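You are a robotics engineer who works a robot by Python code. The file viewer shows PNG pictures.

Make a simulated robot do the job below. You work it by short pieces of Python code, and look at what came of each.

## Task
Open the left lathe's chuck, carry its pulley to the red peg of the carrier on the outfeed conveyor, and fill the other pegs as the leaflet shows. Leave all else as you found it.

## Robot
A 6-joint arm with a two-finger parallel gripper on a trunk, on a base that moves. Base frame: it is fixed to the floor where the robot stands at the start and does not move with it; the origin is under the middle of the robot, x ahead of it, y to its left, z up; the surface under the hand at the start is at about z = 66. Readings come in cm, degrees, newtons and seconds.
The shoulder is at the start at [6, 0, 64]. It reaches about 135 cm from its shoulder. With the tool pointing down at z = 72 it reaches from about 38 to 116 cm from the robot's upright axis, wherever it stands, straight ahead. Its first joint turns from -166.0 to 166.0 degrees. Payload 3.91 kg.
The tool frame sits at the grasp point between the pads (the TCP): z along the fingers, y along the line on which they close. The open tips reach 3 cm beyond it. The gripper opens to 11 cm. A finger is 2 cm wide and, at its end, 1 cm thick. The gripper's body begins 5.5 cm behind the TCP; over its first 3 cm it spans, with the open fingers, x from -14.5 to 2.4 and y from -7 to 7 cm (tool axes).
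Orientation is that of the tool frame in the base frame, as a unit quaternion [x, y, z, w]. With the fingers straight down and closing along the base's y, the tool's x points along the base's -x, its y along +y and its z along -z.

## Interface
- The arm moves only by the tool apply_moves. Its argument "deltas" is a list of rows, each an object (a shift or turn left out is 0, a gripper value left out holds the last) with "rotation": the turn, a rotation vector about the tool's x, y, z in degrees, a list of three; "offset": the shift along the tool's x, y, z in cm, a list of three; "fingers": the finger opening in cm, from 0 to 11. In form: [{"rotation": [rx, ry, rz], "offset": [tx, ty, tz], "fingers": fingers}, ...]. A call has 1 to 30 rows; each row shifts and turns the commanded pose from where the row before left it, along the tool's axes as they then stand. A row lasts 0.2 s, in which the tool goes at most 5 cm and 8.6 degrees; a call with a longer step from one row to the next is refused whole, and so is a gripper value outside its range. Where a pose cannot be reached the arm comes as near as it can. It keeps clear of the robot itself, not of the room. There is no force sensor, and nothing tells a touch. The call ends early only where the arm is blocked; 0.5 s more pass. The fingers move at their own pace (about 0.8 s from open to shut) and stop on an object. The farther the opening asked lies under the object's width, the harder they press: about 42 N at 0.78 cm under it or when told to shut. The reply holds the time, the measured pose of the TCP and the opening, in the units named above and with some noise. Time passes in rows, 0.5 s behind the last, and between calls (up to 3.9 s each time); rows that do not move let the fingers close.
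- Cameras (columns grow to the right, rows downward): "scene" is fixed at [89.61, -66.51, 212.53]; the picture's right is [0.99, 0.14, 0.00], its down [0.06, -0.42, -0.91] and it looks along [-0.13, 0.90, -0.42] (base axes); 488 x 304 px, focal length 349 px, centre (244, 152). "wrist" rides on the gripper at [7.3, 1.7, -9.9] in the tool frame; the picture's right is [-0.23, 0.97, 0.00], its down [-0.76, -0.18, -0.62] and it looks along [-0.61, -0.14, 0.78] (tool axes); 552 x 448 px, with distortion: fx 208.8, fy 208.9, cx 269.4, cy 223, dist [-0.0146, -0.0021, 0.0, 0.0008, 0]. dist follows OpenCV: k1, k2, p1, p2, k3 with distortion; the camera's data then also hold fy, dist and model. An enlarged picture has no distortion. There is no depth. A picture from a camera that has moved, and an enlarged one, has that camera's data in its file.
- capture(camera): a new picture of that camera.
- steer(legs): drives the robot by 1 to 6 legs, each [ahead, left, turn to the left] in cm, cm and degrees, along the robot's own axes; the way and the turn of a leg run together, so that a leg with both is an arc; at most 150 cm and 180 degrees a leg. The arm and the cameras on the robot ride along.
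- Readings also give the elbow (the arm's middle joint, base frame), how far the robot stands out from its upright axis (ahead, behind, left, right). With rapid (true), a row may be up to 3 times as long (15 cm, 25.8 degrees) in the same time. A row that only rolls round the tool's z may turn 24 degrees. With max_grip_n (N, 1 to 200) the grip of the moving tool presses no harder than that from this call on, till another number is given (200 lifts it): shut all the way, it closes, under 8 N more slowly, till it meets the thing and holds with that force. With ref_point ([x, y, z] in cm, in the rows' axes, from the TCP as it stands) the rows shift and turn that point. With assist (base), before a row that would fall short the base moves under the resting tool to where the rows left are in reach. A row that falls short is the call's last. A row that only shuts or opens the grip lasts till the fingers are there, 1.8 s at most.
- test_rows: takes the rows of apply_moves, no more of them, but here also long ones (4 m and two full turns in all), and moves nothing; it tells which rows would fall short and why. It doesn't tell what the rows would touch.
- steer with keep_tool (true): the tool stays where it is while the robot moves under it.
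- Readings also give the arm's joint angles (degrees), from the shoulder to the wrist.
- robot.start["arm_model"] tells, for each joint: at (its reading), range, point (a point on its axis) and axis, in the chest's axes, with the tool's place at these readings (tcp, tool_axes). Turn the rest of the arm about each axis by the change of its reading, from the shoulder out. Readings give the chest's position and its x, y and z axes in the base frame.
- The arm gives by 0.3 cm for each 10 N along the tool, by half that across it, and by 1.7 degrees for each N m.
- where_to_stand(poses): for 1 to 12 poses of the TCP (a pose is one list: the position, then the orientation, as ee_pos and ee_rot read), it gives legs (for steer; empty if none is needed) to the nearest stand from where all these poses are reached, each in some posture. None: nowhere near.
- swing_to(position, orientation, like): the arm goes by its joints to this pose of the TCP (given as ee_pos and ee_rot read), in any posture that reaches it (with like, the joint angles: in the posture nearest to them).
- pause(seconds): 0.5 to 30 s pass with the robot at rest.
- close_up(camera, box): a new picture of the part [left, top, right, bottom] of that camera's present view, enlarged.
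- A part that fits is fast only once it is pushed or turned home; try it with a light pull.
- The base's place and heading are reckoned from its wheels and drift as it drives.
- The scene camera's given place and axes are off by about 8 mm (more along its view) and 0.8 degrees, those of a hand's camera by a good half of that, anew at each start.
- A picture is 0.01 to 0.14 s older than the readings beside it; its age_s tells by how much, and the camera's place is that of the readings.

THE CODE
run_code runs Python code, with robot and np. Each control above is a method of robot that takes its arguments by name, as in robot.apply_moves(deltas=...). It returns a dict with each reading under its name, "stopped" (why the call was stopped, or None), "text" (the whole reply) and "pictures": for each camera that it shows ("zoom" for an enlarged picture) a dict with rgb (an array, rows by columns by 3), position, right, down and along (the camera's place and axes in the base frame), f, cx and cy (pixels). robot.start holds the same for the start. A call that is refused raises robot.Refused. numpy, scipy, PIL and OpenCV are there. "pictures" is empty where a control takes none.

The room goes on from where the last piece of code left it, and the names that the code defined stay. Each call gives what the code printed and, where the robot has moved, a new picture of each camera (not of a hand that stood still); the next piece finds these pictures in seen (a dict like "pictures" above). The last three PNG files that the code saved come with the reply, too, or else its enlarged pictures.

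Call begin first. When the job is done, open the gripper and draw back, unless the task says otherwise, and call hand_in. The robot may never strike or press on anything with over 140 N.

Request:
begin()

```text
The code runs in /workdir/runs/start0.
t: 0.0
ee_pos: [48.38, -4.41, 127.69]
ee_rot: [0.0, 1.0, 0.0, 0.0]
width: 11.01
joint angles: [6.0, -10.6, 0.0, 78.0, 0.0, 112.6, -6.0]
elbow: [-0.1, 0.57, 122.99]
robot x, y, heading: [-0.11, -0.08, -0.0]
stands out: [63.4, 30.5, 30.5, 30.5]
chest position: [6.09, 0.04, 63.97]
chest axes: [[1.0, 0.0, -0.0019], [0.0, 1.0, 0.0001], [0.0019, -0.0001, 1.0]]
at 0 s; pictures: scene, wrist
```

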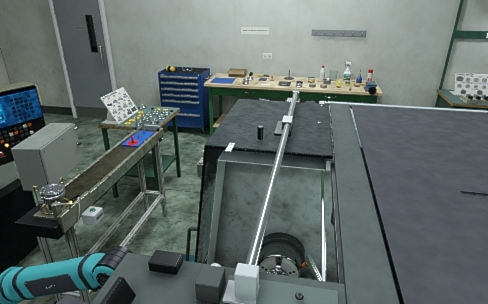

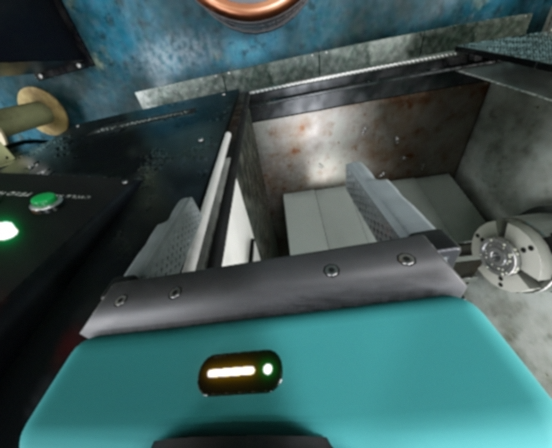

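```python
import json
print({k:v for k,v in robot.start.items() if k not in('pictures',)})
from PIL import Image
def save(p,name,scale=1):
    im=Image.fromarray(p['rgb'])
    if scale!=1: im=im.resize((int(im.width*scale),int(im.height*scale)),Image.LANCZOS)
    im.save(name)
r=robot.close_up(camera='scene',box=[80,70,200,170]); save(r['pictures']['zoom'],'a.png')
print(r['text']); print({k:v for k,v in r['pictures']['zoom'].items() if k!='rgb'}, r['pictures']['zoom']['rgb'].shape)
r=robot.close_up(camera='scene',box=[0,0,244,152]); save(r['pictures']['zoom'],'b.png')
save(robot.start['pictures']['scene'],'c.png',2.5)
```

```text
{'stopped': None, 'text': 't: 0.0\nee_pos: [48.38, -4.41, 127.69]\nee_rot: [0.0, 1.0, 0.0, 0.0]\nwidth: 11.01\njoint angles: [6.0, -10.6, 0.0, 78.0, 0.0, 112.6, -6.0]\nelbow: [-0.1, 0.57, 122.99]\nrobot x, y, heading: [-0.11, -0.08, -0.0]\nstands out: [63.4, 30.5, 30.5, 30.5]\nchest position: [6.09, 0.04, 63.97]\nchest axes: [[1.0, 0.0, -0.0019], [0.0, 1.0, 0.0001], [0.0019, -0.0001, 1.0]]', 't': 0.0, 'ee_pos': [48.38, -4.41, 127.69], 'ee_rot': [0.0, 1.0, 0.0, 0.0], 'width': 11.01, 'joint angles': [6.0, -10.6, 0.0, 78.0, 0.0, 112.6, -6.0], 'elbow': [-0.1, 0.57, 122.99], 'robot x, y, heading': [-0.11, -0.08, -0.0], 'stands out': [63.4, 30.5, 30.5, 30.5], 'chest position': [6.09, 0.04, 63.97], 'chest axes': [[1.0, 0.0, -0.0019], [0.0, 1.0, 0.0001], [0.0019, -0.0001, 1.0]], 'arm_model': {'at': [5.98, -10.61, 0.0, 77.97, 0.0, 112.6, -5.96], 'range': [[-164.0, 164.0], [-84.0, 118.0], [0.0, 0.0], [2.0, 147.0], [-164.0, 164.0], [-115.0, 115.0], [-172.0, 172.0]], 'point': [[-0.09, 0.0, -14.94], [-0.12, 0.01, 0.06], [-3.41, 0.35, 17.54], [-6.57, 0.68, 59.17], [7.71, -0.82, 70.21], [41.84, -4.4, 84.59], [41.86, -4.4, 77.59]], 'axis': [[0.0019, -0.0001,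 -1.0], [0.1042, 0.9946, 0.0001], [0.0, 0.0, 0.0], [0.1042, 0.9946, 0.0001], [0.9172, -0.0961, 0.3867], [0.1042, 0.9946, 0.0002], [0.0025, -0.0001, -1.0]], 'slides': [False, False, False, False, False, False, False], 'tcp': [41.89, -4.4, 64.09], 'tool_axes': [[-1.0, 0.0003, -0.0025], [0.0003, 1.0, -0.0001], [0.0025, -0.0001, -1.0]]}}
3.04 times; it has an f, cx and cy of its own
{'position': array([ 89.61, -66.51, 212.53]), 'right': array([0.9903, 0.1387, 0.    ]), 'down': array([ 0.0589, -0.4203, -0.9055]), 'along': array([-0.1255,  0.8967, -0.4244]), 'f': 1062.0, 'cx': 560.2, 'cy': 249.3, 'age_s': 0.094} (304, 488, 3)
at 0 s; pictures: a.png, b.png, c.png
```

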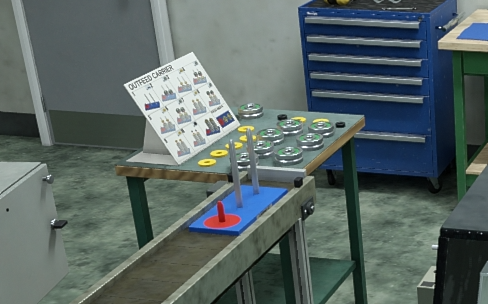

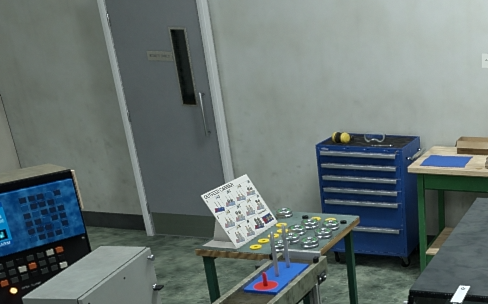

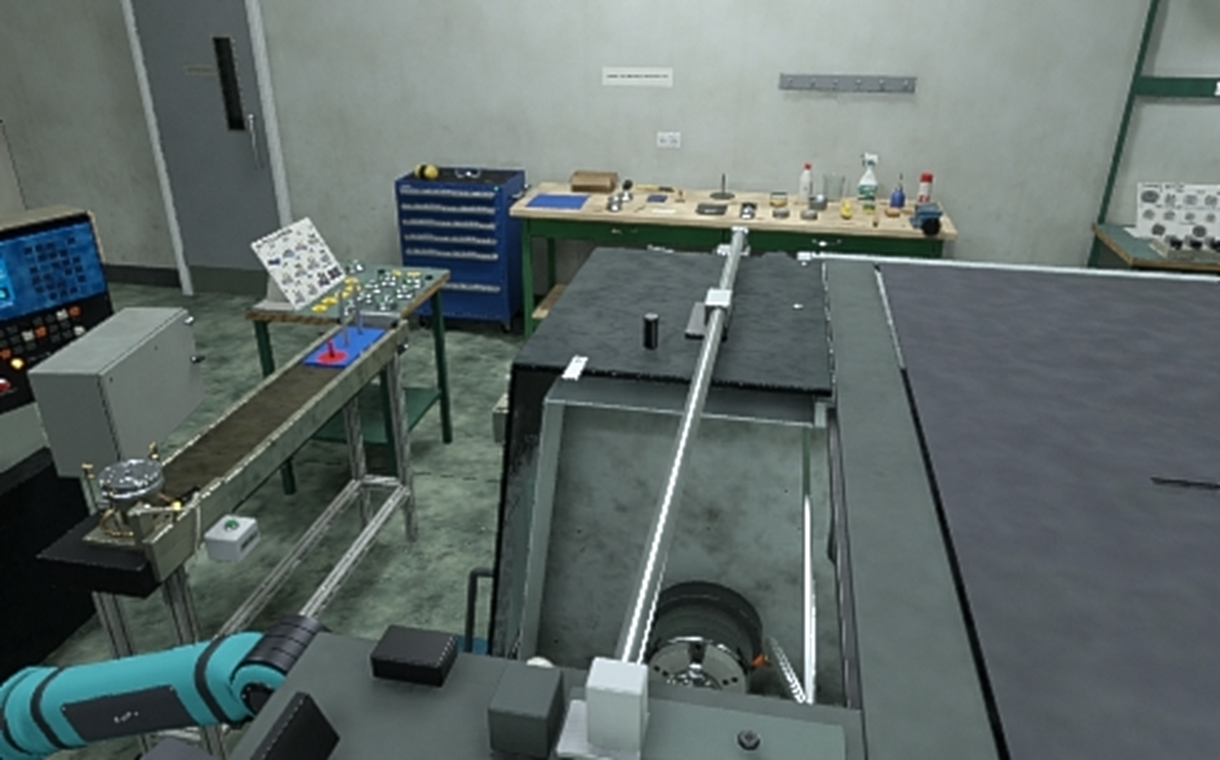

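```python
def zoom(cam,box,name=None,scale=2):
    r=robot.close_up(camera=cam,box=box); p=r['pictures']['zoom']
    if name: save(p,name,scale)
    return p
zoom('scene',[96,82,146,128],'a.png',2.5)
zoom('scene',[115,100,185,150],'b.png',2.5)
zoom('scene',[0,160,120,240],'c.png',2.5)
```

```text
at 0 s; pictures: a.png, b.png, c.png
```

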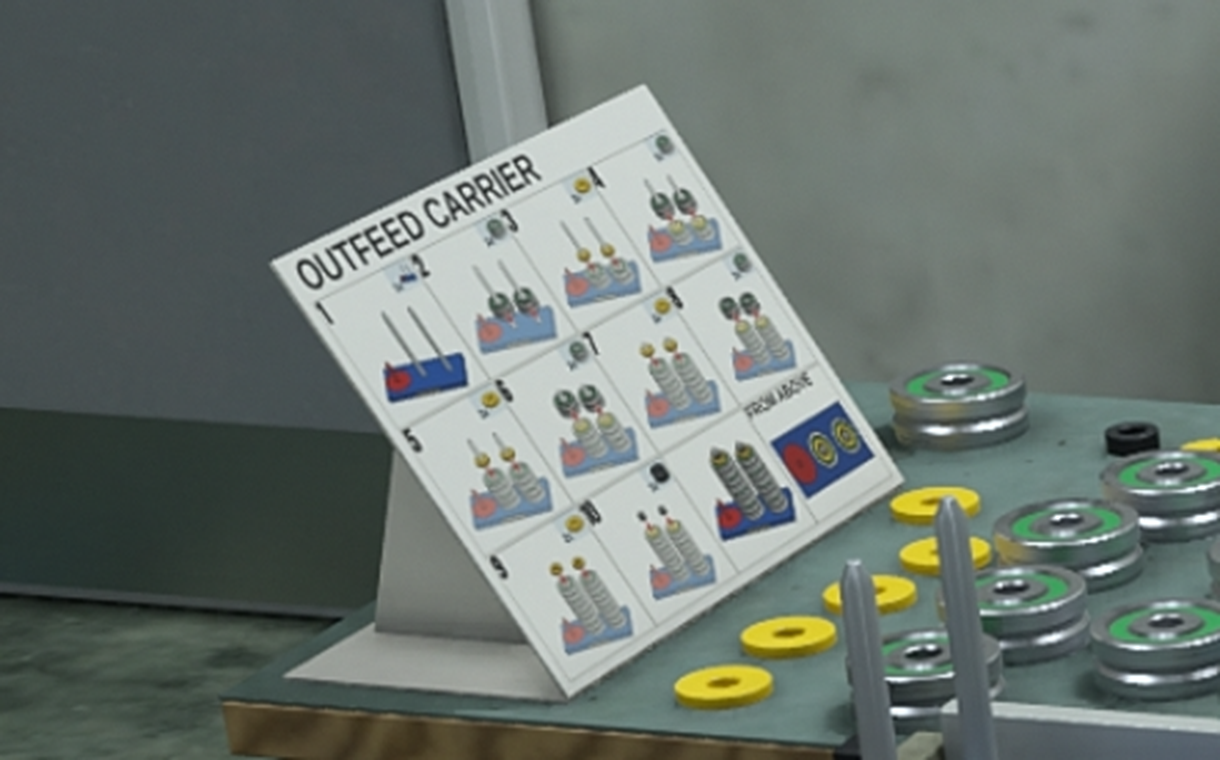

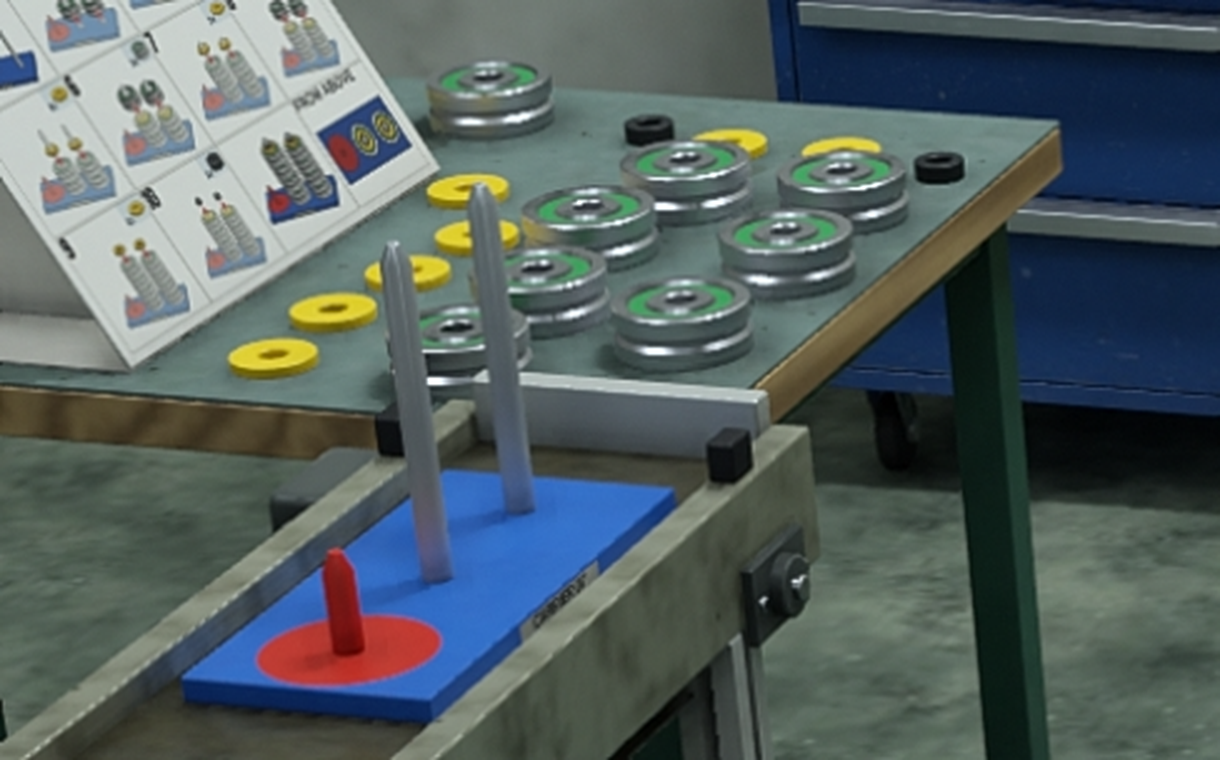

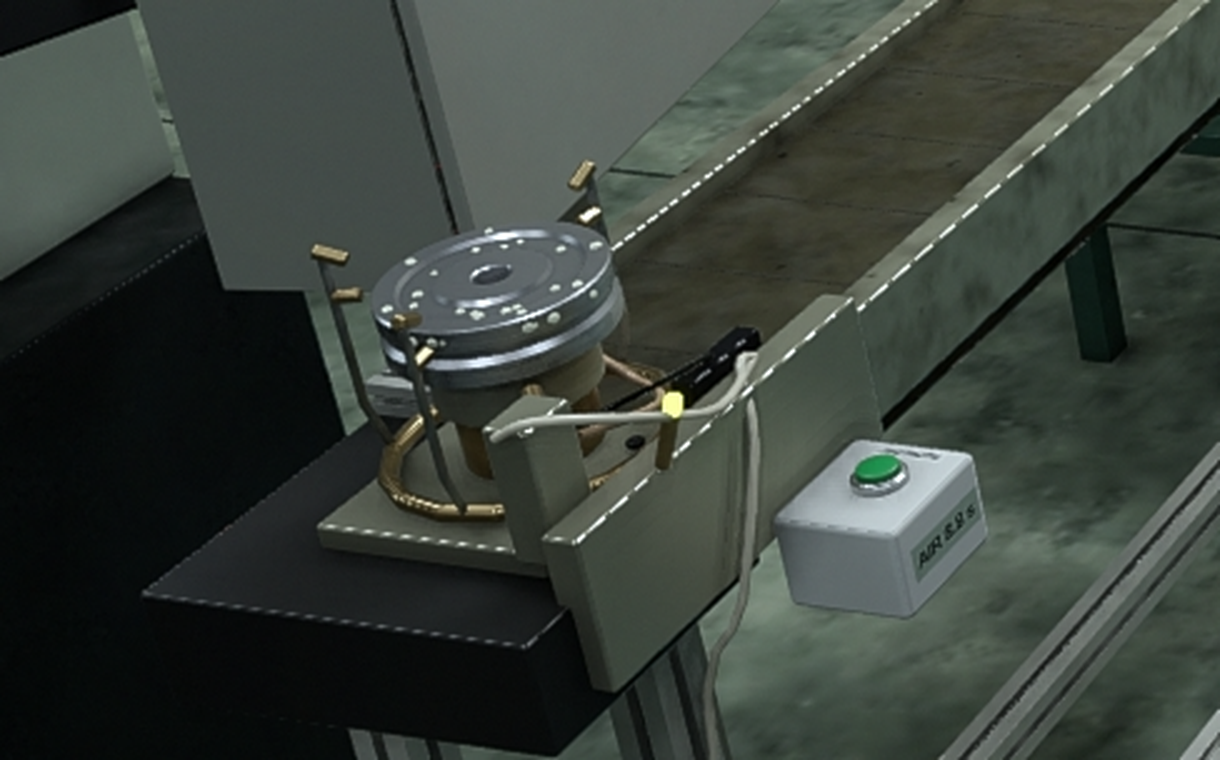

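```python
zoom('wrist',[440,190,552,310],'a.png',2)
zoom('wrist',[0,60,200,280],'b.png',2)
zoom('scene',[220,200,340,304],'c.png',2.5)
```

```text
at 0 s; pictures: a.png, b.png, c.png
```

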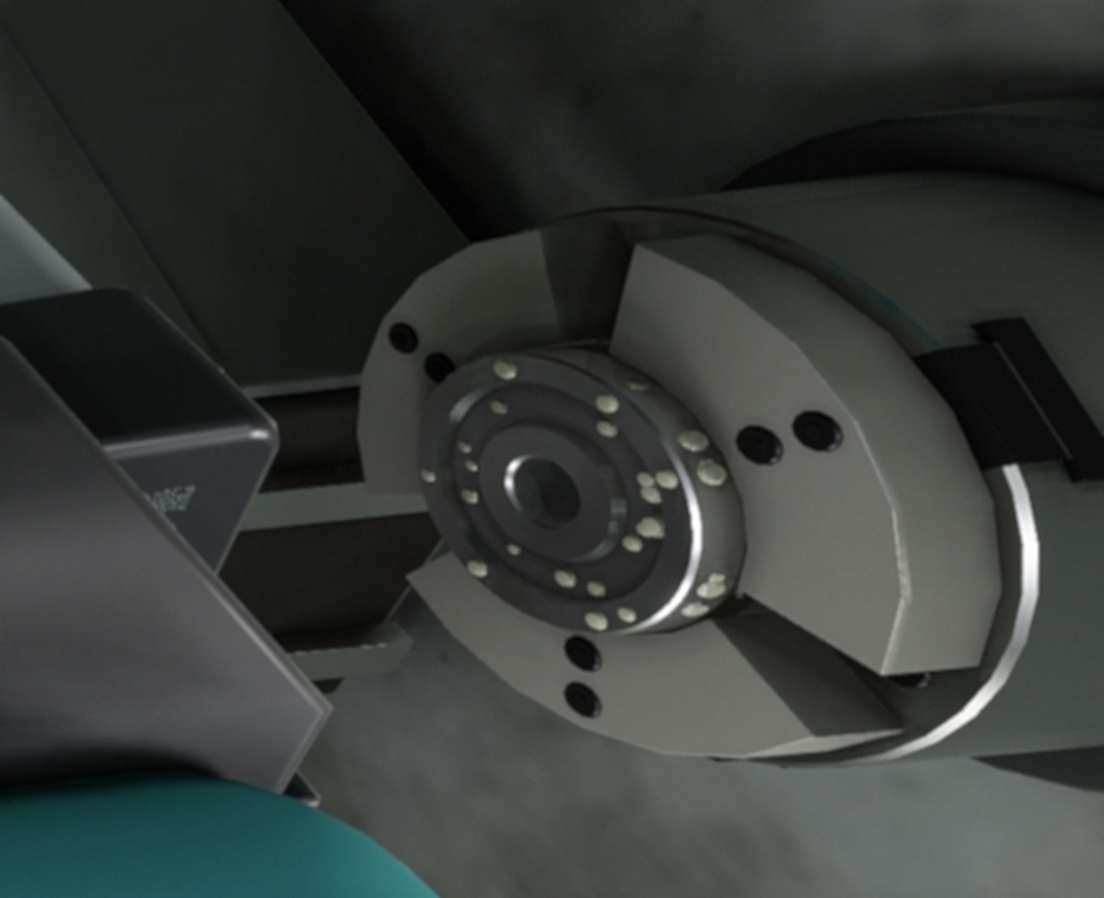

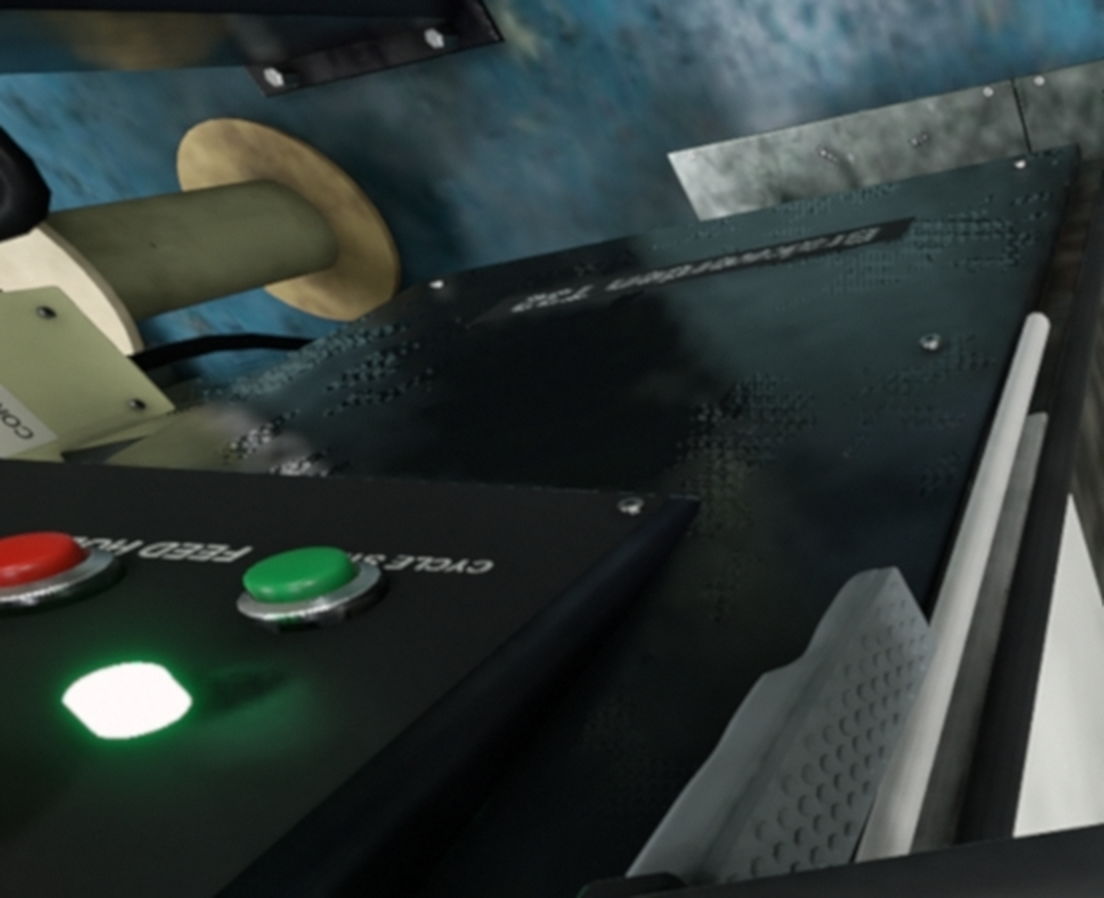

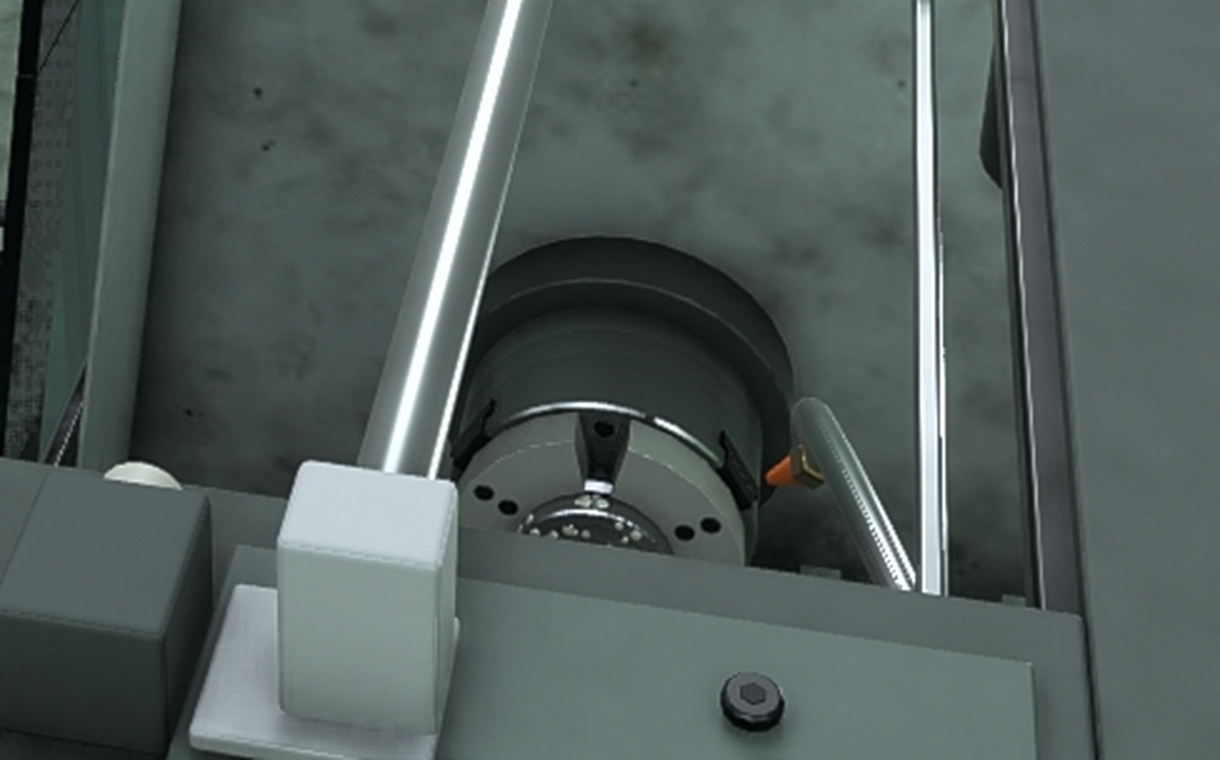

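```python
from scipy.spatial.transform import Rotation as Rot, Slerp
import cv2
np.set_printoptions(precision=2,suppress=True,linewidth=160)
S={'r':robot.start}
def upd(r):
    if 'ee_pos' in r: S['r']=r
    return r
def pose():
    r=S['r']; return np.array(r['ee_pos'],float),Rot.from_quat(r['ee_rot'])
def st():
    r=S['r']; print('t',r['t'],'pos',r['ee_pos'],'rot',r['ee_rot'],'w',r['width'],'\n q',r['joint angles'],'base',r['robot x, y, heading'],'elbow',r['elbow'],'out',r['stands out'],'stopped',r['stopped'])
AM=robot.start['arm_model']
def fk(q,r=None):
    r=r or S['r']
    C=np.array(r['chest axes']).T; c=np.array(r['chest position'])
    R=np.eye(3); t=np.zeros(3); pts=[]
    for i in range(7):
        a=np.array(AM['axis'][i]); p=np.array(AM['point'][i])
        pts.append(C@(R@p+t)+c)
        if np.linalg.norm(a)<.5: continue
        Ri=Rot.from_rotvec(a/np.linalg.norm(a)*np.radians(q[i]-AM['at'][i])).as_matrix()
        t=R@(p-Ri@p)+t; R=R@Ri
    return C@(R@np.array(AM['tcp'])+t)+c, Rot.from_matrix(C@R@np.array(AM['tool_axes']).T), np.array(pts)
p,R,pts=fk(robot.start['joint angles']); print(p,R.as_quat(),pts)
w=robot.start['pictures']['wrist']; print({k:v for k,v in w.items() if k!='rgb'})
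p,R=pose()
CAMP=R.inv().apply(w['position']-p); CAMR=R.inv().as_matrix()@np.array([w['right'],w['down'],w['along']]).T
print(CAMP,CAMR.round(4).tolist())
print([m for m in dir(robot) if not m.startswith('_')])
```

```text
[ 48.11  -4.38 127.95] [-0.  1.  0. -0.] [[  5.97   0.04  49.03]
 [  5.97   0.05  64.03]
 [  2.72   0.39  81.52]
 [ -0.36   0.72 123.15]
 [ 13.95  -0.79 134.16]
 [ 48.12  -4.39 148.45]
 [ 48.12  -4.38 141.45]]
{'position': array([ 41.13,  -2.61, 137.81]), 'right': array([ 0.23,  0.97, -0.  ]), 'down': array([ 0.76, -0.18,  0.62]), 'along': array([ 0.61, -0.14, -0.78]), 'f': 208.8, 'cx': 269.4, 'cy': 223.0, 'fy': 208.9, 'dist': array([-0.01, -0.  ,  0.  ,  0.  ,  0.  ]), 'model': 'radial', 'age_s': 0.082}
[  7.25   1.8  -10.12] [[-0.2272, -0.7631, -0.6051], [0.9739, -0.1776, -0.1417], [0.0007, -0.6214, 0.7835]]
['Refused', 'start']
at 0 s; pictures: none, as the robot has not moved
```

```python
CAMP=np.array([7.3,1.7,-9.9])
def mkrows(p0,R0,p1,R1,step=4.0,astep=7.5,fingers=None):
    ang=np.degrees((R0.inv()*R1).magnitude()); d=np.linalg.norm(p1-p0)
    n=max(1,int(np.ceil(max(d/step,ang/astep)-1e-9)))
    rv=(R0.inv()*R1).as_rotvec()
    rows=[]; pp,RR=p0,R0
    for i in range(1,n+1):
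        pn=p0+(p1-p0)*i/n; Rn=R0*Rot.from_rotvec(rv*i/n)
        row={'offset':RR.inv().apply(pn-pp).tolist(),'rotation':np.degrees((RR.inv()*Rn).as_rotvec()).tolist()}
        if fingers is not None: row['fingers']=float(fingers)
        rows.append(row); pp,RR=pn,Rn
    return rows
def run_rows(rows,**kw):
    for i in range(0,len(rows),30):
        r=upd(robot.apply_moves(deltas=rows[i:i+30],**kw))
        if r['stopped']: print('STOPPED',r['stopped']); break
    return r
def goto(p1=None,R1=None,step=4.0,astep=7.5,fingers=None,**kw):
    p0,R0=pose()
    p1=p0 if p1 is None else np.array(p1,float); R1=R0 if R1 is None else R1
    return run_rows(mkrows(p0,R0,p1,R1,step,astep,fingers),**kw)
def test(p1,R1):
    p0,R0=pose()
    rows=mkrows(p0,R0,np.array(p1,float),R1,12,20)
    print(robot.test_rows(deltas=rows)['text'])
def Rzx(z,x):
    z=np.array(z,float); z/=np.linalg.norm(z); x=np.array(x,float); x=x-z*(x@z); x/=np.linalg.norm(x)
    return Rot.from_matrix(np.array([x,np.cross(z,x),z]).T)
def ray(pic,u,v):
    if 'dist' in pic and pic.get('dist') is not None and np.any(pic['dist']):
        K=np.array([[pic['f'],0,pic['cx']],[0,pic.get('fy',pic['f']),pic['cy']],[0,0,1]])
        x,y=cv2.undistortPoints(np.array([[[u,v]]],float),K,np.array(pic['dist'],float))[0,0]
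    else: x,y=(u-pic['cx'])/pic['f'],(v-pic['cy'])/pic['f']
    d=np.array(pic['right'])*x+np.array(pic['down'])*y+np.array(pic['along'])
    return np.array(pic['position'],float),d/np.linalg.norm(d)
def proj(pic,P):
    P=np.atleast_2d(P)-pic['position']; c=np.stack([P@pic['right'],P@pic['down'],P@pic['along']],1)
    x=c[:,0]/c[:,2]; y=c[:,1]/c[:,2]
    if 'dist' in pic and pic.get('dist') is not None:
        k1,k2,p1,p2,k3=pic['dist']; r2=x*x+y*y; f=1+k1*r2+k2*r2*r2+k3*r2**3
        x,y=x*f+2*p1*x*y+p2*(r2+2*x*x), y*f+p1*(r2+2*y*y)+2*p2*x*y
    return np.stack([pic['f']*x+pic['cx'],pic.get('fy',pic['f'])*y+pic['cy']],1)
def onplane(pic,u,v,val,ax=2):
    o,d=ray(pic,u,v); return o+d*(val-o[ax])/d[ax]
def tri(*rays):
    A=np.zeros((3,3)); b=np.zeros(3)
    for o,d in rays: M=np.eye(3)-np.outer(d,d); A+=M; b+=M@o
    P=np.linalg.solve(A,b); return P,[round(float(np.linalg.norm(np.cross(P-o,d))),2) for o,d in rays]
def cap(cam='wrist'):
    return robot.capture(camera=cam)['pictures'][cam]
p,R=pose()
test([32,0,140],R)
test([40,0,145],Rzx([1,0,-0.3],[0,0,-1]))
test([30,0,150],Rzx([1,0,0],[0,0,-1]))
goto([34,-2,138],R); st()
```

```text
would fall short: row 1, 2 (row 1: joint 5 at its end (1 is at the shoulder); short by 6.5 cm and 0.0 degrees; no clear posture reaches the last pose from here; it does with the tool turned by [21.0, -21.0, 0.0] degrees about the base axes; with assist the robot looks for a place from which the rows are in reach)
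every row is in reach
every row is in reach
t 1.7 pos [44.95, -3.88, 130.13] rot [0.0, 1.0, 0.0, 0.003] w 11.01 
 q [5.8, -12.7, 0.0, 77.0, 0.1, 115.4, -5.7] base [-0.11, -0.08, -0.0] elbow [-2.38, 1.0, 123.15] out [59.9, 30.5, 30.5, 30.5] stopped None
at 2 s; pictures: scene, wrist
```

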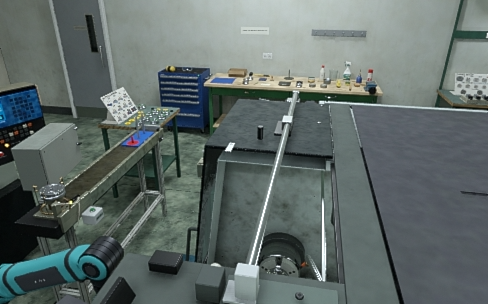

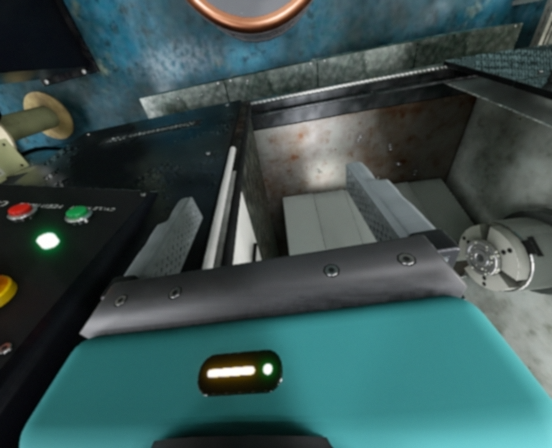

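```python
def goto(p1=None,R1=None,step=4.0,astep=7.5,fingers=None,check=True,**kw):
    p0,R0=pose()
    p1=p0 if p1 is None else np.array(p1,float); R1=R0 if R1 is None else R1
    rows=mkrows(p0,R0,p1,R1,step,astep,fingers)
    if check:
        t=robot.test_rows(deltas=rows if len(rows)<=30 else mkrows(p0,R0,p1,R1,12,20))['text']
        if 'every row is in reach' not in t: raise Exception(t)
    return run_rows(rows,**kw)
goto([30,0,150],Rzx([1,0,0],[0,0,-1])); st()
```

```text
t 5.4 pos [29.94, 0.25, 150.07] rot [0.0, 0.707, -0.002, 0.707] w 11.01 
 q [-4.2, -41.2, 0.0, 91.5, -6.7, 39.9, 5.0] base [-0.11, -0.08, -0.0] elbow [-29.58, -2.65, 111.63] out [33.0, 38.6, 30.5, 30.5] stopped None
at 5 s; pictures: scene, wrist
```

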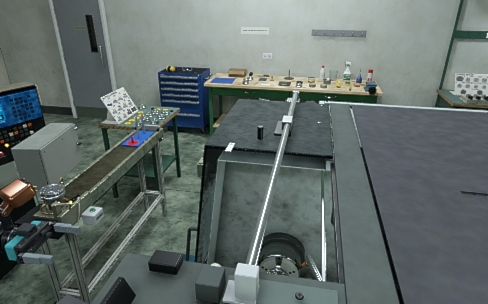

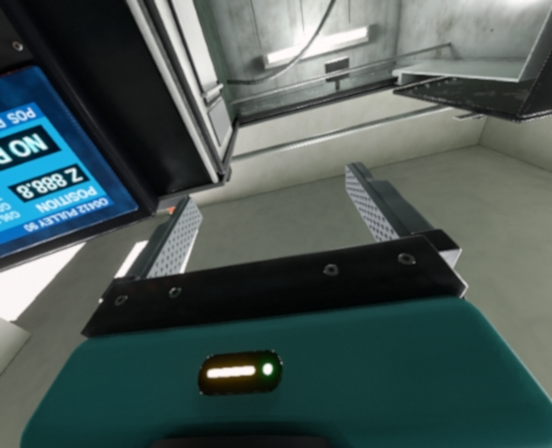

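```python
CA=np.arctan2(1.7,7.3)
def Rlook(z,up=(0,0,1)):
    return Rzx(z,up)*Rot.from_rotvec([0,0,-CA])
def roll(deg):
    n=int(np.ceil(abs(deg)/20)); return run_rows([{'rotation':[0,0,deg/n]}]*n)
p,R=pose()
Rt=Rlook([1,0,0]); print(np.degrees((R.inv()*Rt).as_rotvec()))
print(robot.test_rows(deltas=[{'rotation':[0,0,166]}])['text'])
print(robot.test_rows(deltas=[{'rotation':[0,0,-166]}])['text'])
```

```text
[ -0.03   0.24 167.05]
every row is in reach
every row is in reach
at 5 s; pictures: scene, wrist
```

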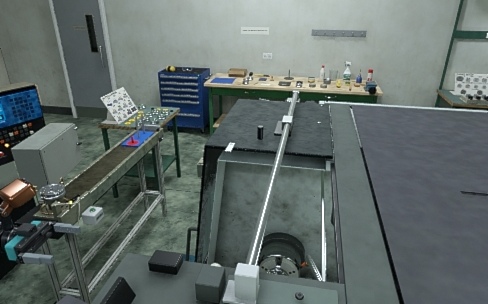

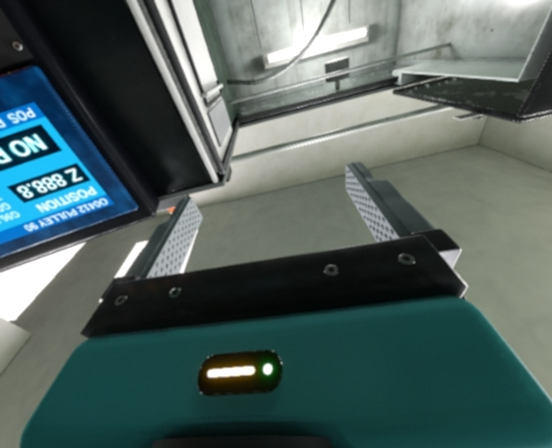

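```python
roll(160); st()
```

```text
t 7.8 pos [29.9, -0.04, 150.08] rot [0.696, 0.122, 0.697, 0.125] w 11.01 
 q [-1.4, -41.3, 0.0, 91.7, -2.5, 39.6, 161.8] base [-0.11, -0.08, -0.0] elbow [-29.71, -0.82, 111.81] out [32.9, 38.6, 30.5, 30.5] stopped None
at 8 s; pictures: scene, wrist
```

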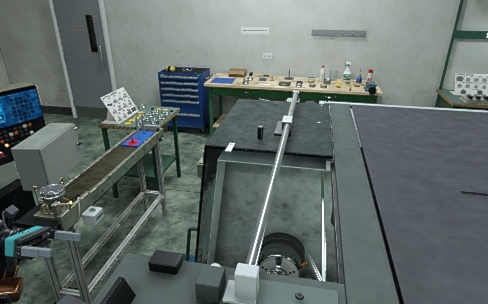

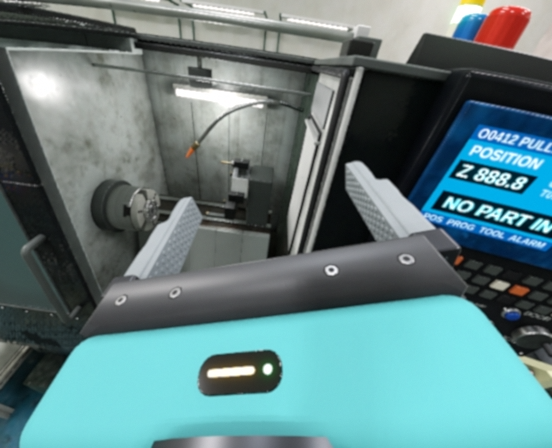

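```python
W0=seen['wrist']
def dirv(az,el=0): 
    az,el=np.radians(az),np.radians(el); return np.array([np.cos(az)*np.cos(el),np.sin(az)*np.cos(el),np.sin(el)])
def Rl(az,el=0,rollo=-7): return Rlook(dirv(az,el))*Rot.from_rotvec([0,0,np.radians(rollo)])
goto([22,-20,145],Rl(-40,0)); st()
W1=cap(); save(W1,'a.png',2)
```

```text
t 11.4 pos [22.2, -19.74, 144.86] rot [0.696, -0.121, 0.612, 0.355] w 11.01 
 q [86.8, -42.2, 0.0, 98.9, 62.8, 55.1, 111.8] base [-0.11, -0.08, -0.0] elbow [3.98, 36.35, 111.08] out [30.5, 30.5, 45.4, 30.5] stopped None
at 11 s; pictures: scene, wrist, a.png
```

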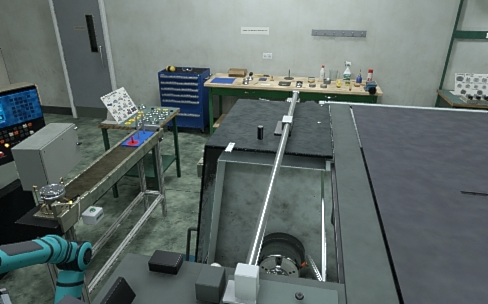

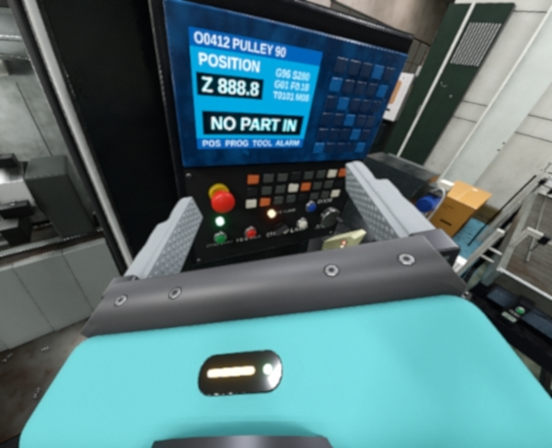

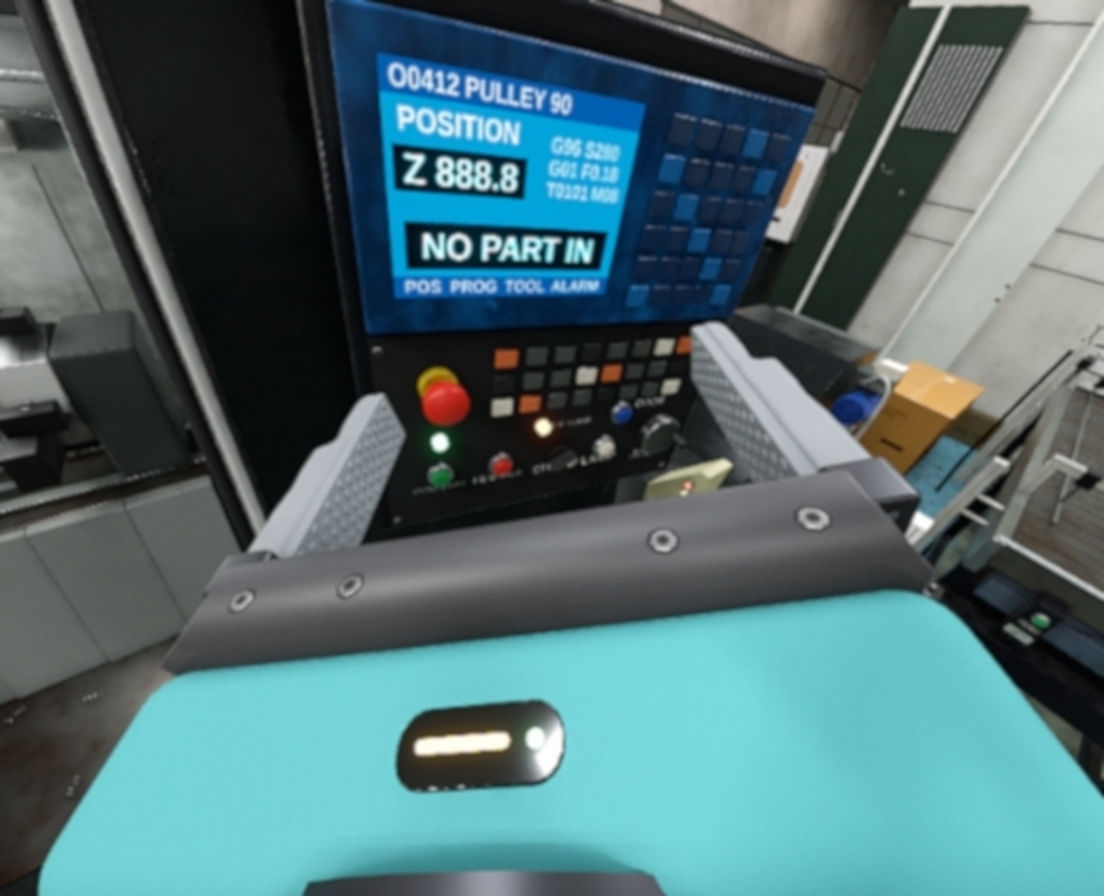

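```python
Z1=zoom('wrist',[190,160,370,270],'a.png',2); zoom('wrist',[440,240,552,350],'b.png',1.5)
```

```text
at 11 s; pictures: a.png, b.png
```

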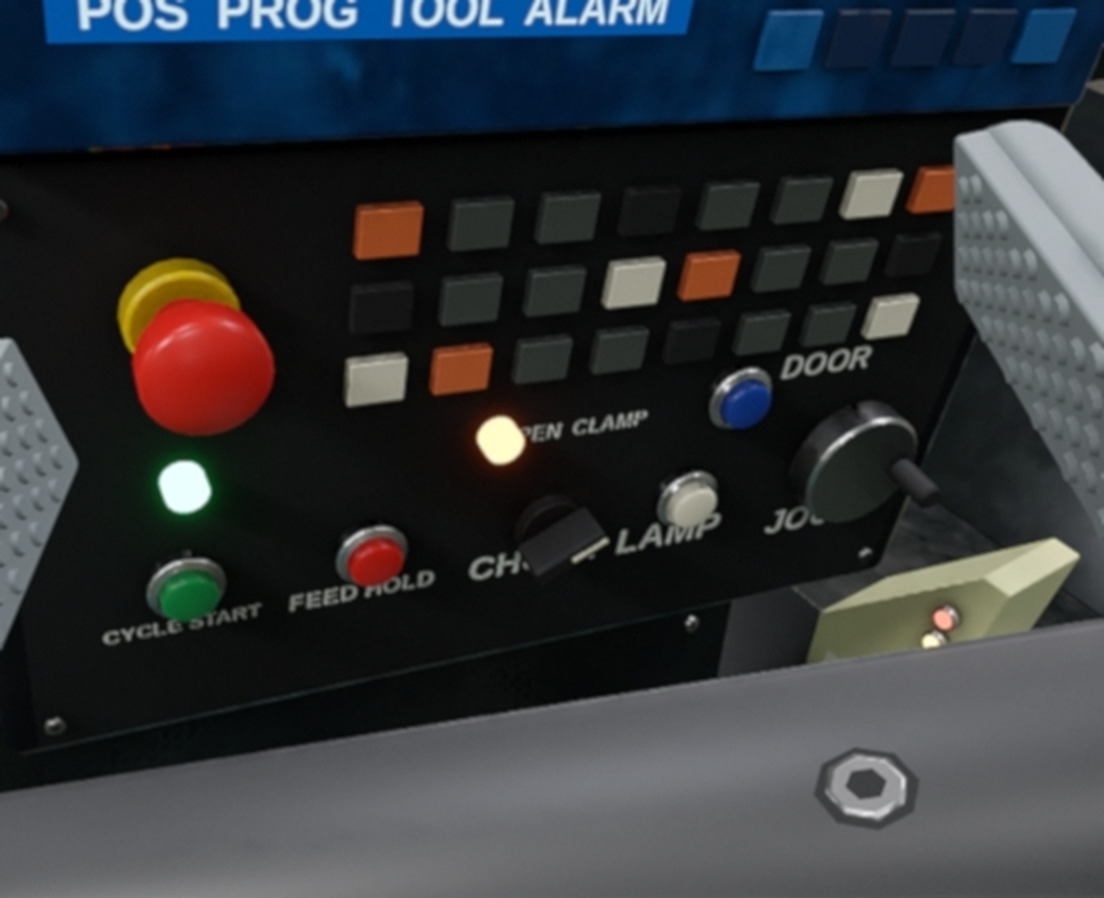

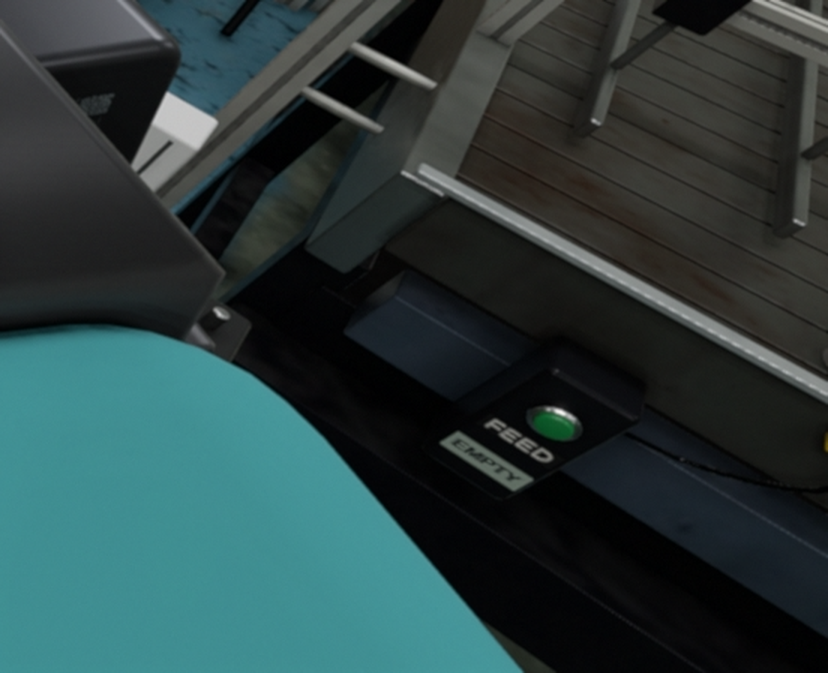

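```python
from scipy.optimize import least_squares
IDX=[0,1,3,4,5,6]
LO=np.array([AM['range'][i][0] for i in IDX]); HI=np.array([AM['range'][i][1] for i in IDX])
def full(x): q=np.zeros(7); q[IDX]=x; return q
def ik(p,R,q0=None,r=None):
    q0=np.array(S['r']['joint angles'] if q0 is None else q0,float)
    def f(x):
        pp,RR,_=fk(full(x),r); return np.r_[pp-p,np.degrees((RR.inv()*R).as_rotvec())*0.5]
    s=least_squares(f,np.clip(q0[IDX],LO+1e-3,HI-1e-3),bounds=(LO,HI),max_nfev=60)
    return full(s.x),np.linalg.norm(s.fun)
def plan(wps,n=4,q0=None,start=None,r=None,show=True):
    p0,R0=start or pose(); q=q0
    for p1,R1 in wps:
        p1=np.array(p1,float); rv=(R0.inv()*R1).as_rotvec()
        for i in range(1,n+1):
            q,e=ik(p0+(p1-p0)*i/n,R0*Rot.from_rotvec(rv*i/n),q,r); pts=fk(q,r)[2]
            if show: print(np.round(q[IDX]),'err %.1f'%e,'elbow',pts[3].round(),'wrist',pts[5].round())
        p0,R0=p1,R1
        if show: print('-')
    return q
sh=np.array([6,0,0.])
def around(az,rad=40,z=150,el=0): return sh+dirv(az)*rad+[0,0,z],Rl(az,el)
plan([around(-85,42,150,5)])
```

```text
[ 88. -40.  97.  55.  46. 115.] err 0.0 elbow [  4.  34. 113.] wrist [  6.  -9. 146.]
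[ 87. -37.  96.  44.  37. 123.] err 0.0 elbow [  4.  32. 114.] wrist [  6. -13. 147.]
[ 86. -33.  93.  26.  28. 137.] err 0.0 elbow [  4.  28. 116.] wrist [  7. -17. 147.]
[ 85. -28.  90.  -1.  23. 161.] err 0.0 elbow [  4.  24. 118.] wrist [  8. -21. 148.]
-
at 11 s; pictures: none, as the robot has not moved
```

```python
goto(*around(-85,42,150,5)); st(); W2=cap(); save(W2,'a.png',2)
plan([around(-120,42,150,5),around(-155,42,150,5)],2)
```

```text
t 14.2 pos [9.81, -42.09, 149.89] rot [0.572, -0.359, 0.448, 0.585] w 11.01 
 q [85.7, -28.5, 0.0, 90.3, 2.8, 23.2, 157.2] base [-0.11, -0.08, -0.0] elbow [4.1, 24.3, 118.29] out [30.5, 30.5, 32.9, 45.6] stopped None
[102. -30.  91.  -1.  24. 160.] err 0.0 elbow [ 11.  25. 117.] wrist [  2. -19. 148.]
[120. -29.  90.  -1.  23. 161.] err 0.0 elbow [ 18.  21. 118.] wrist [ -5. -19. 148.]
-
[137. -30.  91.  -1.  24. 161.] err 0.0 elbow [ 25.  18. 117.] wrist [ -8. -13. 148.]
[155. -29.  90.  -1.  23. 160.] err 0.0 elbow [ 28.  10. 118.] wrist [-14.  -9. 148.]
-
at 14 s; pictures: scene, wrist, a.png
```

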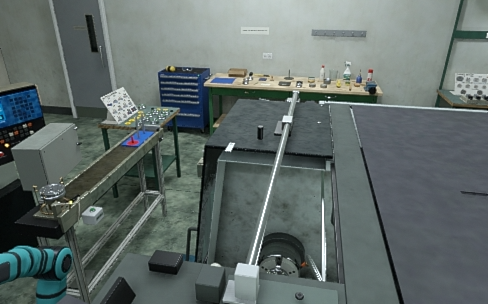

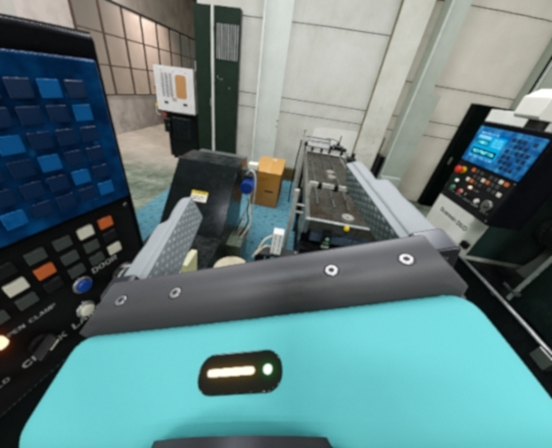

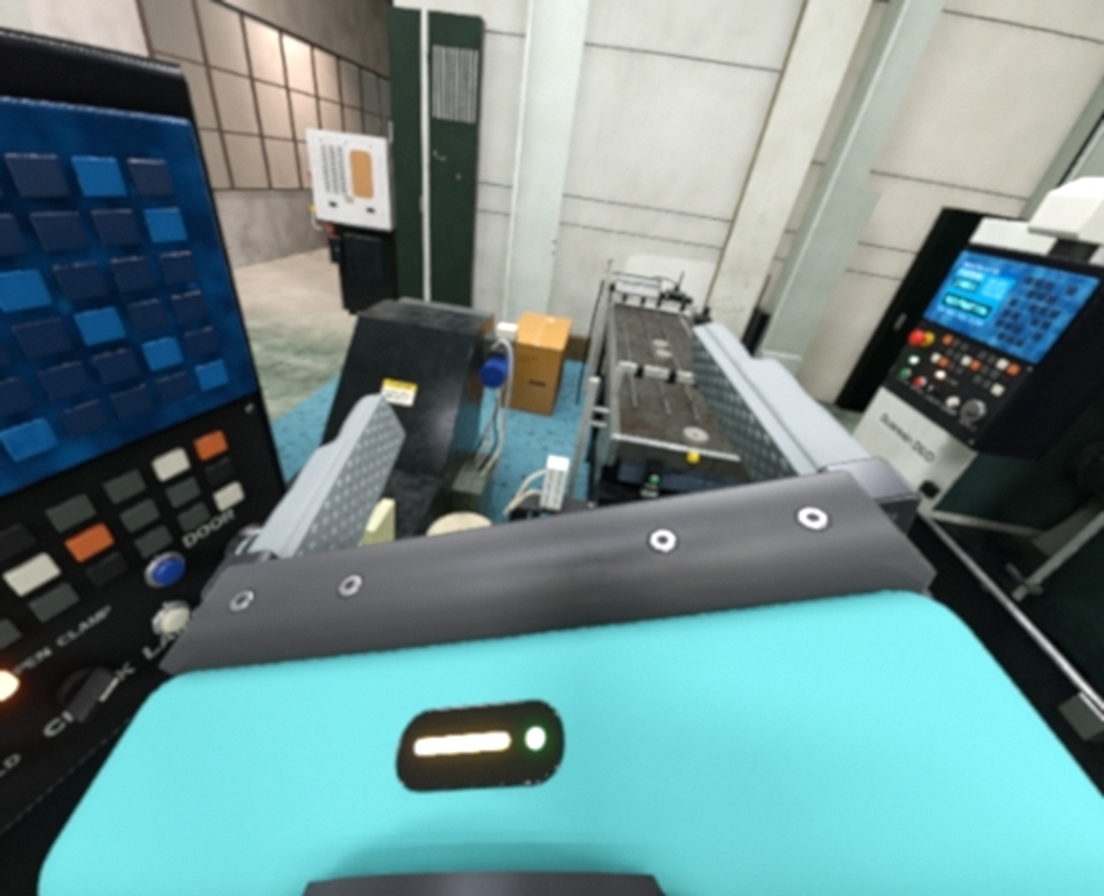

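```python
goto(*around(-120,42,150,5)); W3=cap(); save(W3,'a.png',2)
goto(*around(-158,42,150,5)); W4=cap(); save(W4,'b.png',2); st()
```

```text
t 18.6 pos [-33.14, -16.11, 149.89] rot [0.243, -0.629, 0.014, 0.739] w 11.01 
 q [158.0, -28.4, 0.0, 90.4, 0.8, 22.8, 159.3] base [-0.11, -0.08, -0.0] elbow [28.31, 8.85, 118.34] out [38.4, 38.2, 30.5, 30.5] stopped None
at 19 s; pictures: scene, wrist, a.png, b.png
```

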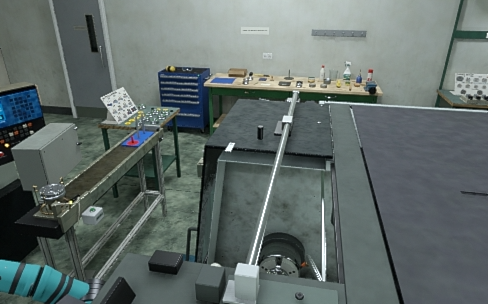

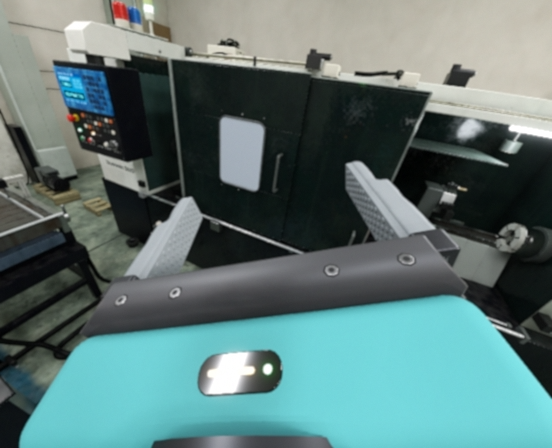

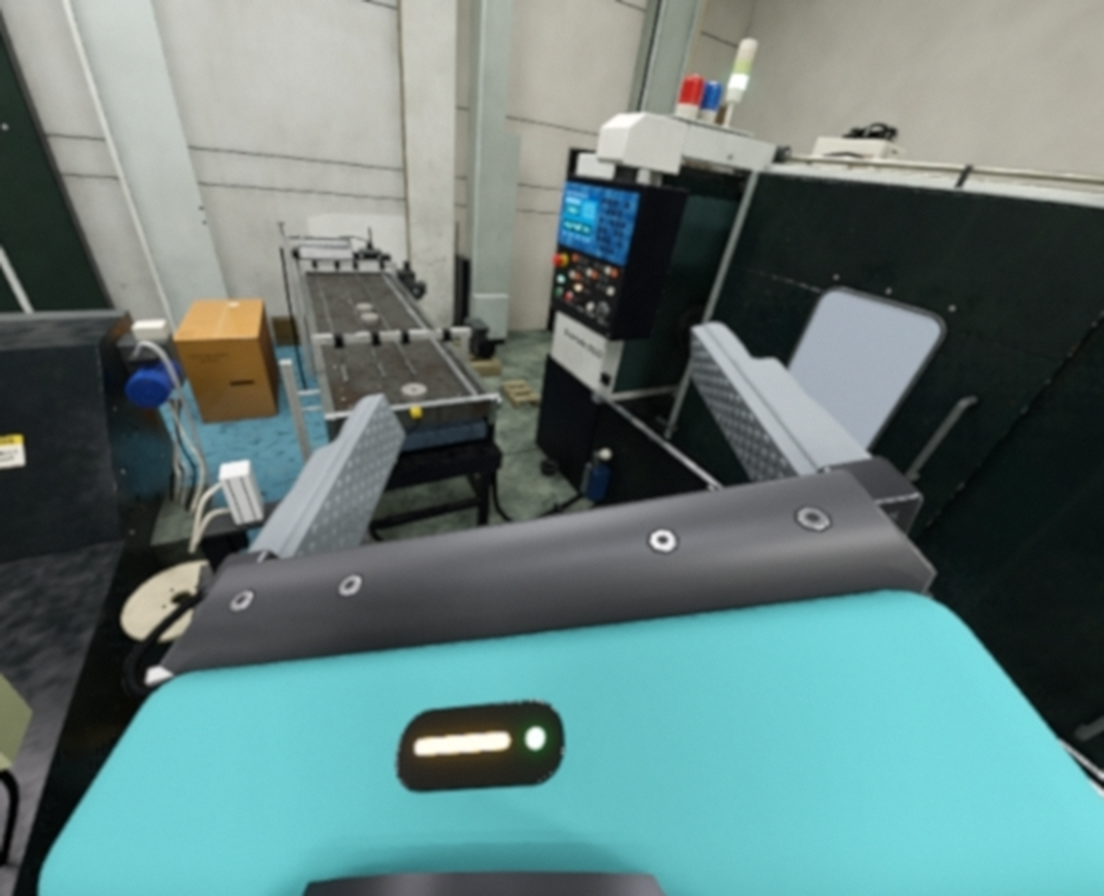

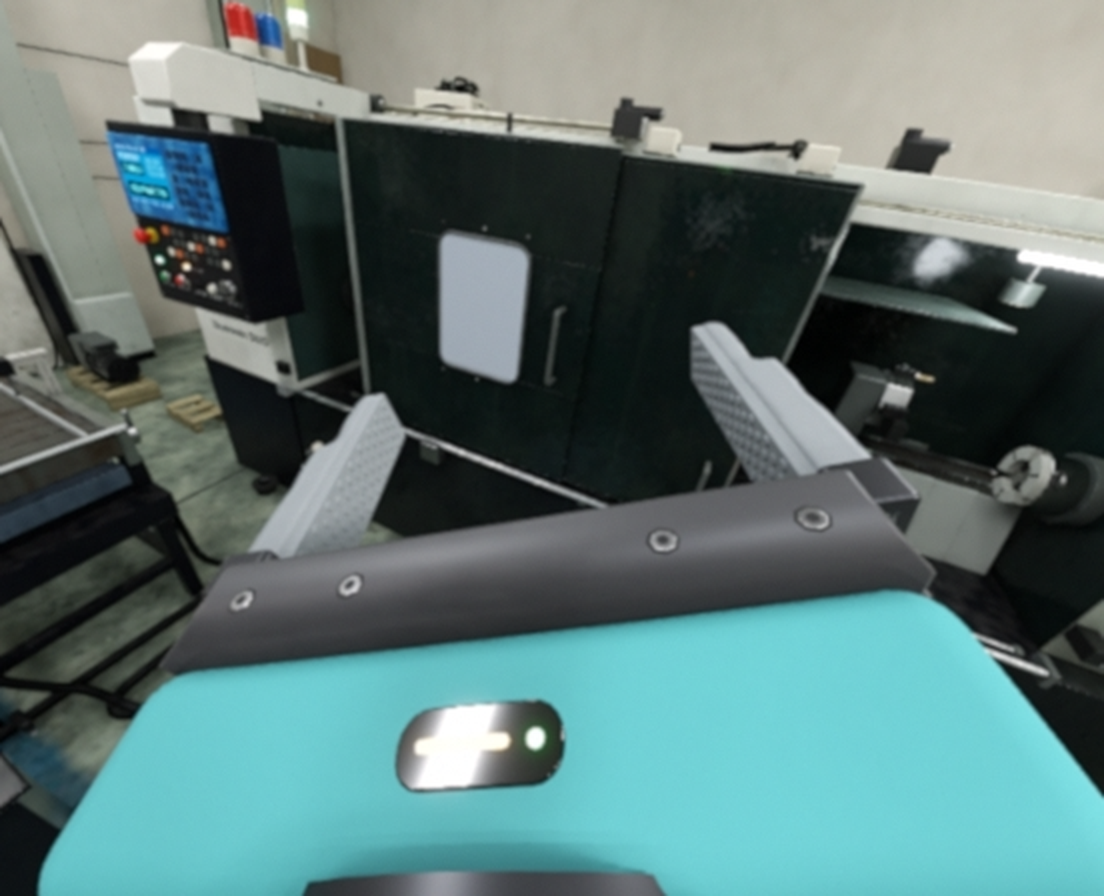

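```python
zoom('wrist',[470,190,552,280],'a.png',1.5); zoom('wrist',[40,50,160,180],'b.png',1.5)
```

```text
at 19 s; pictures: a.png, b.png
```

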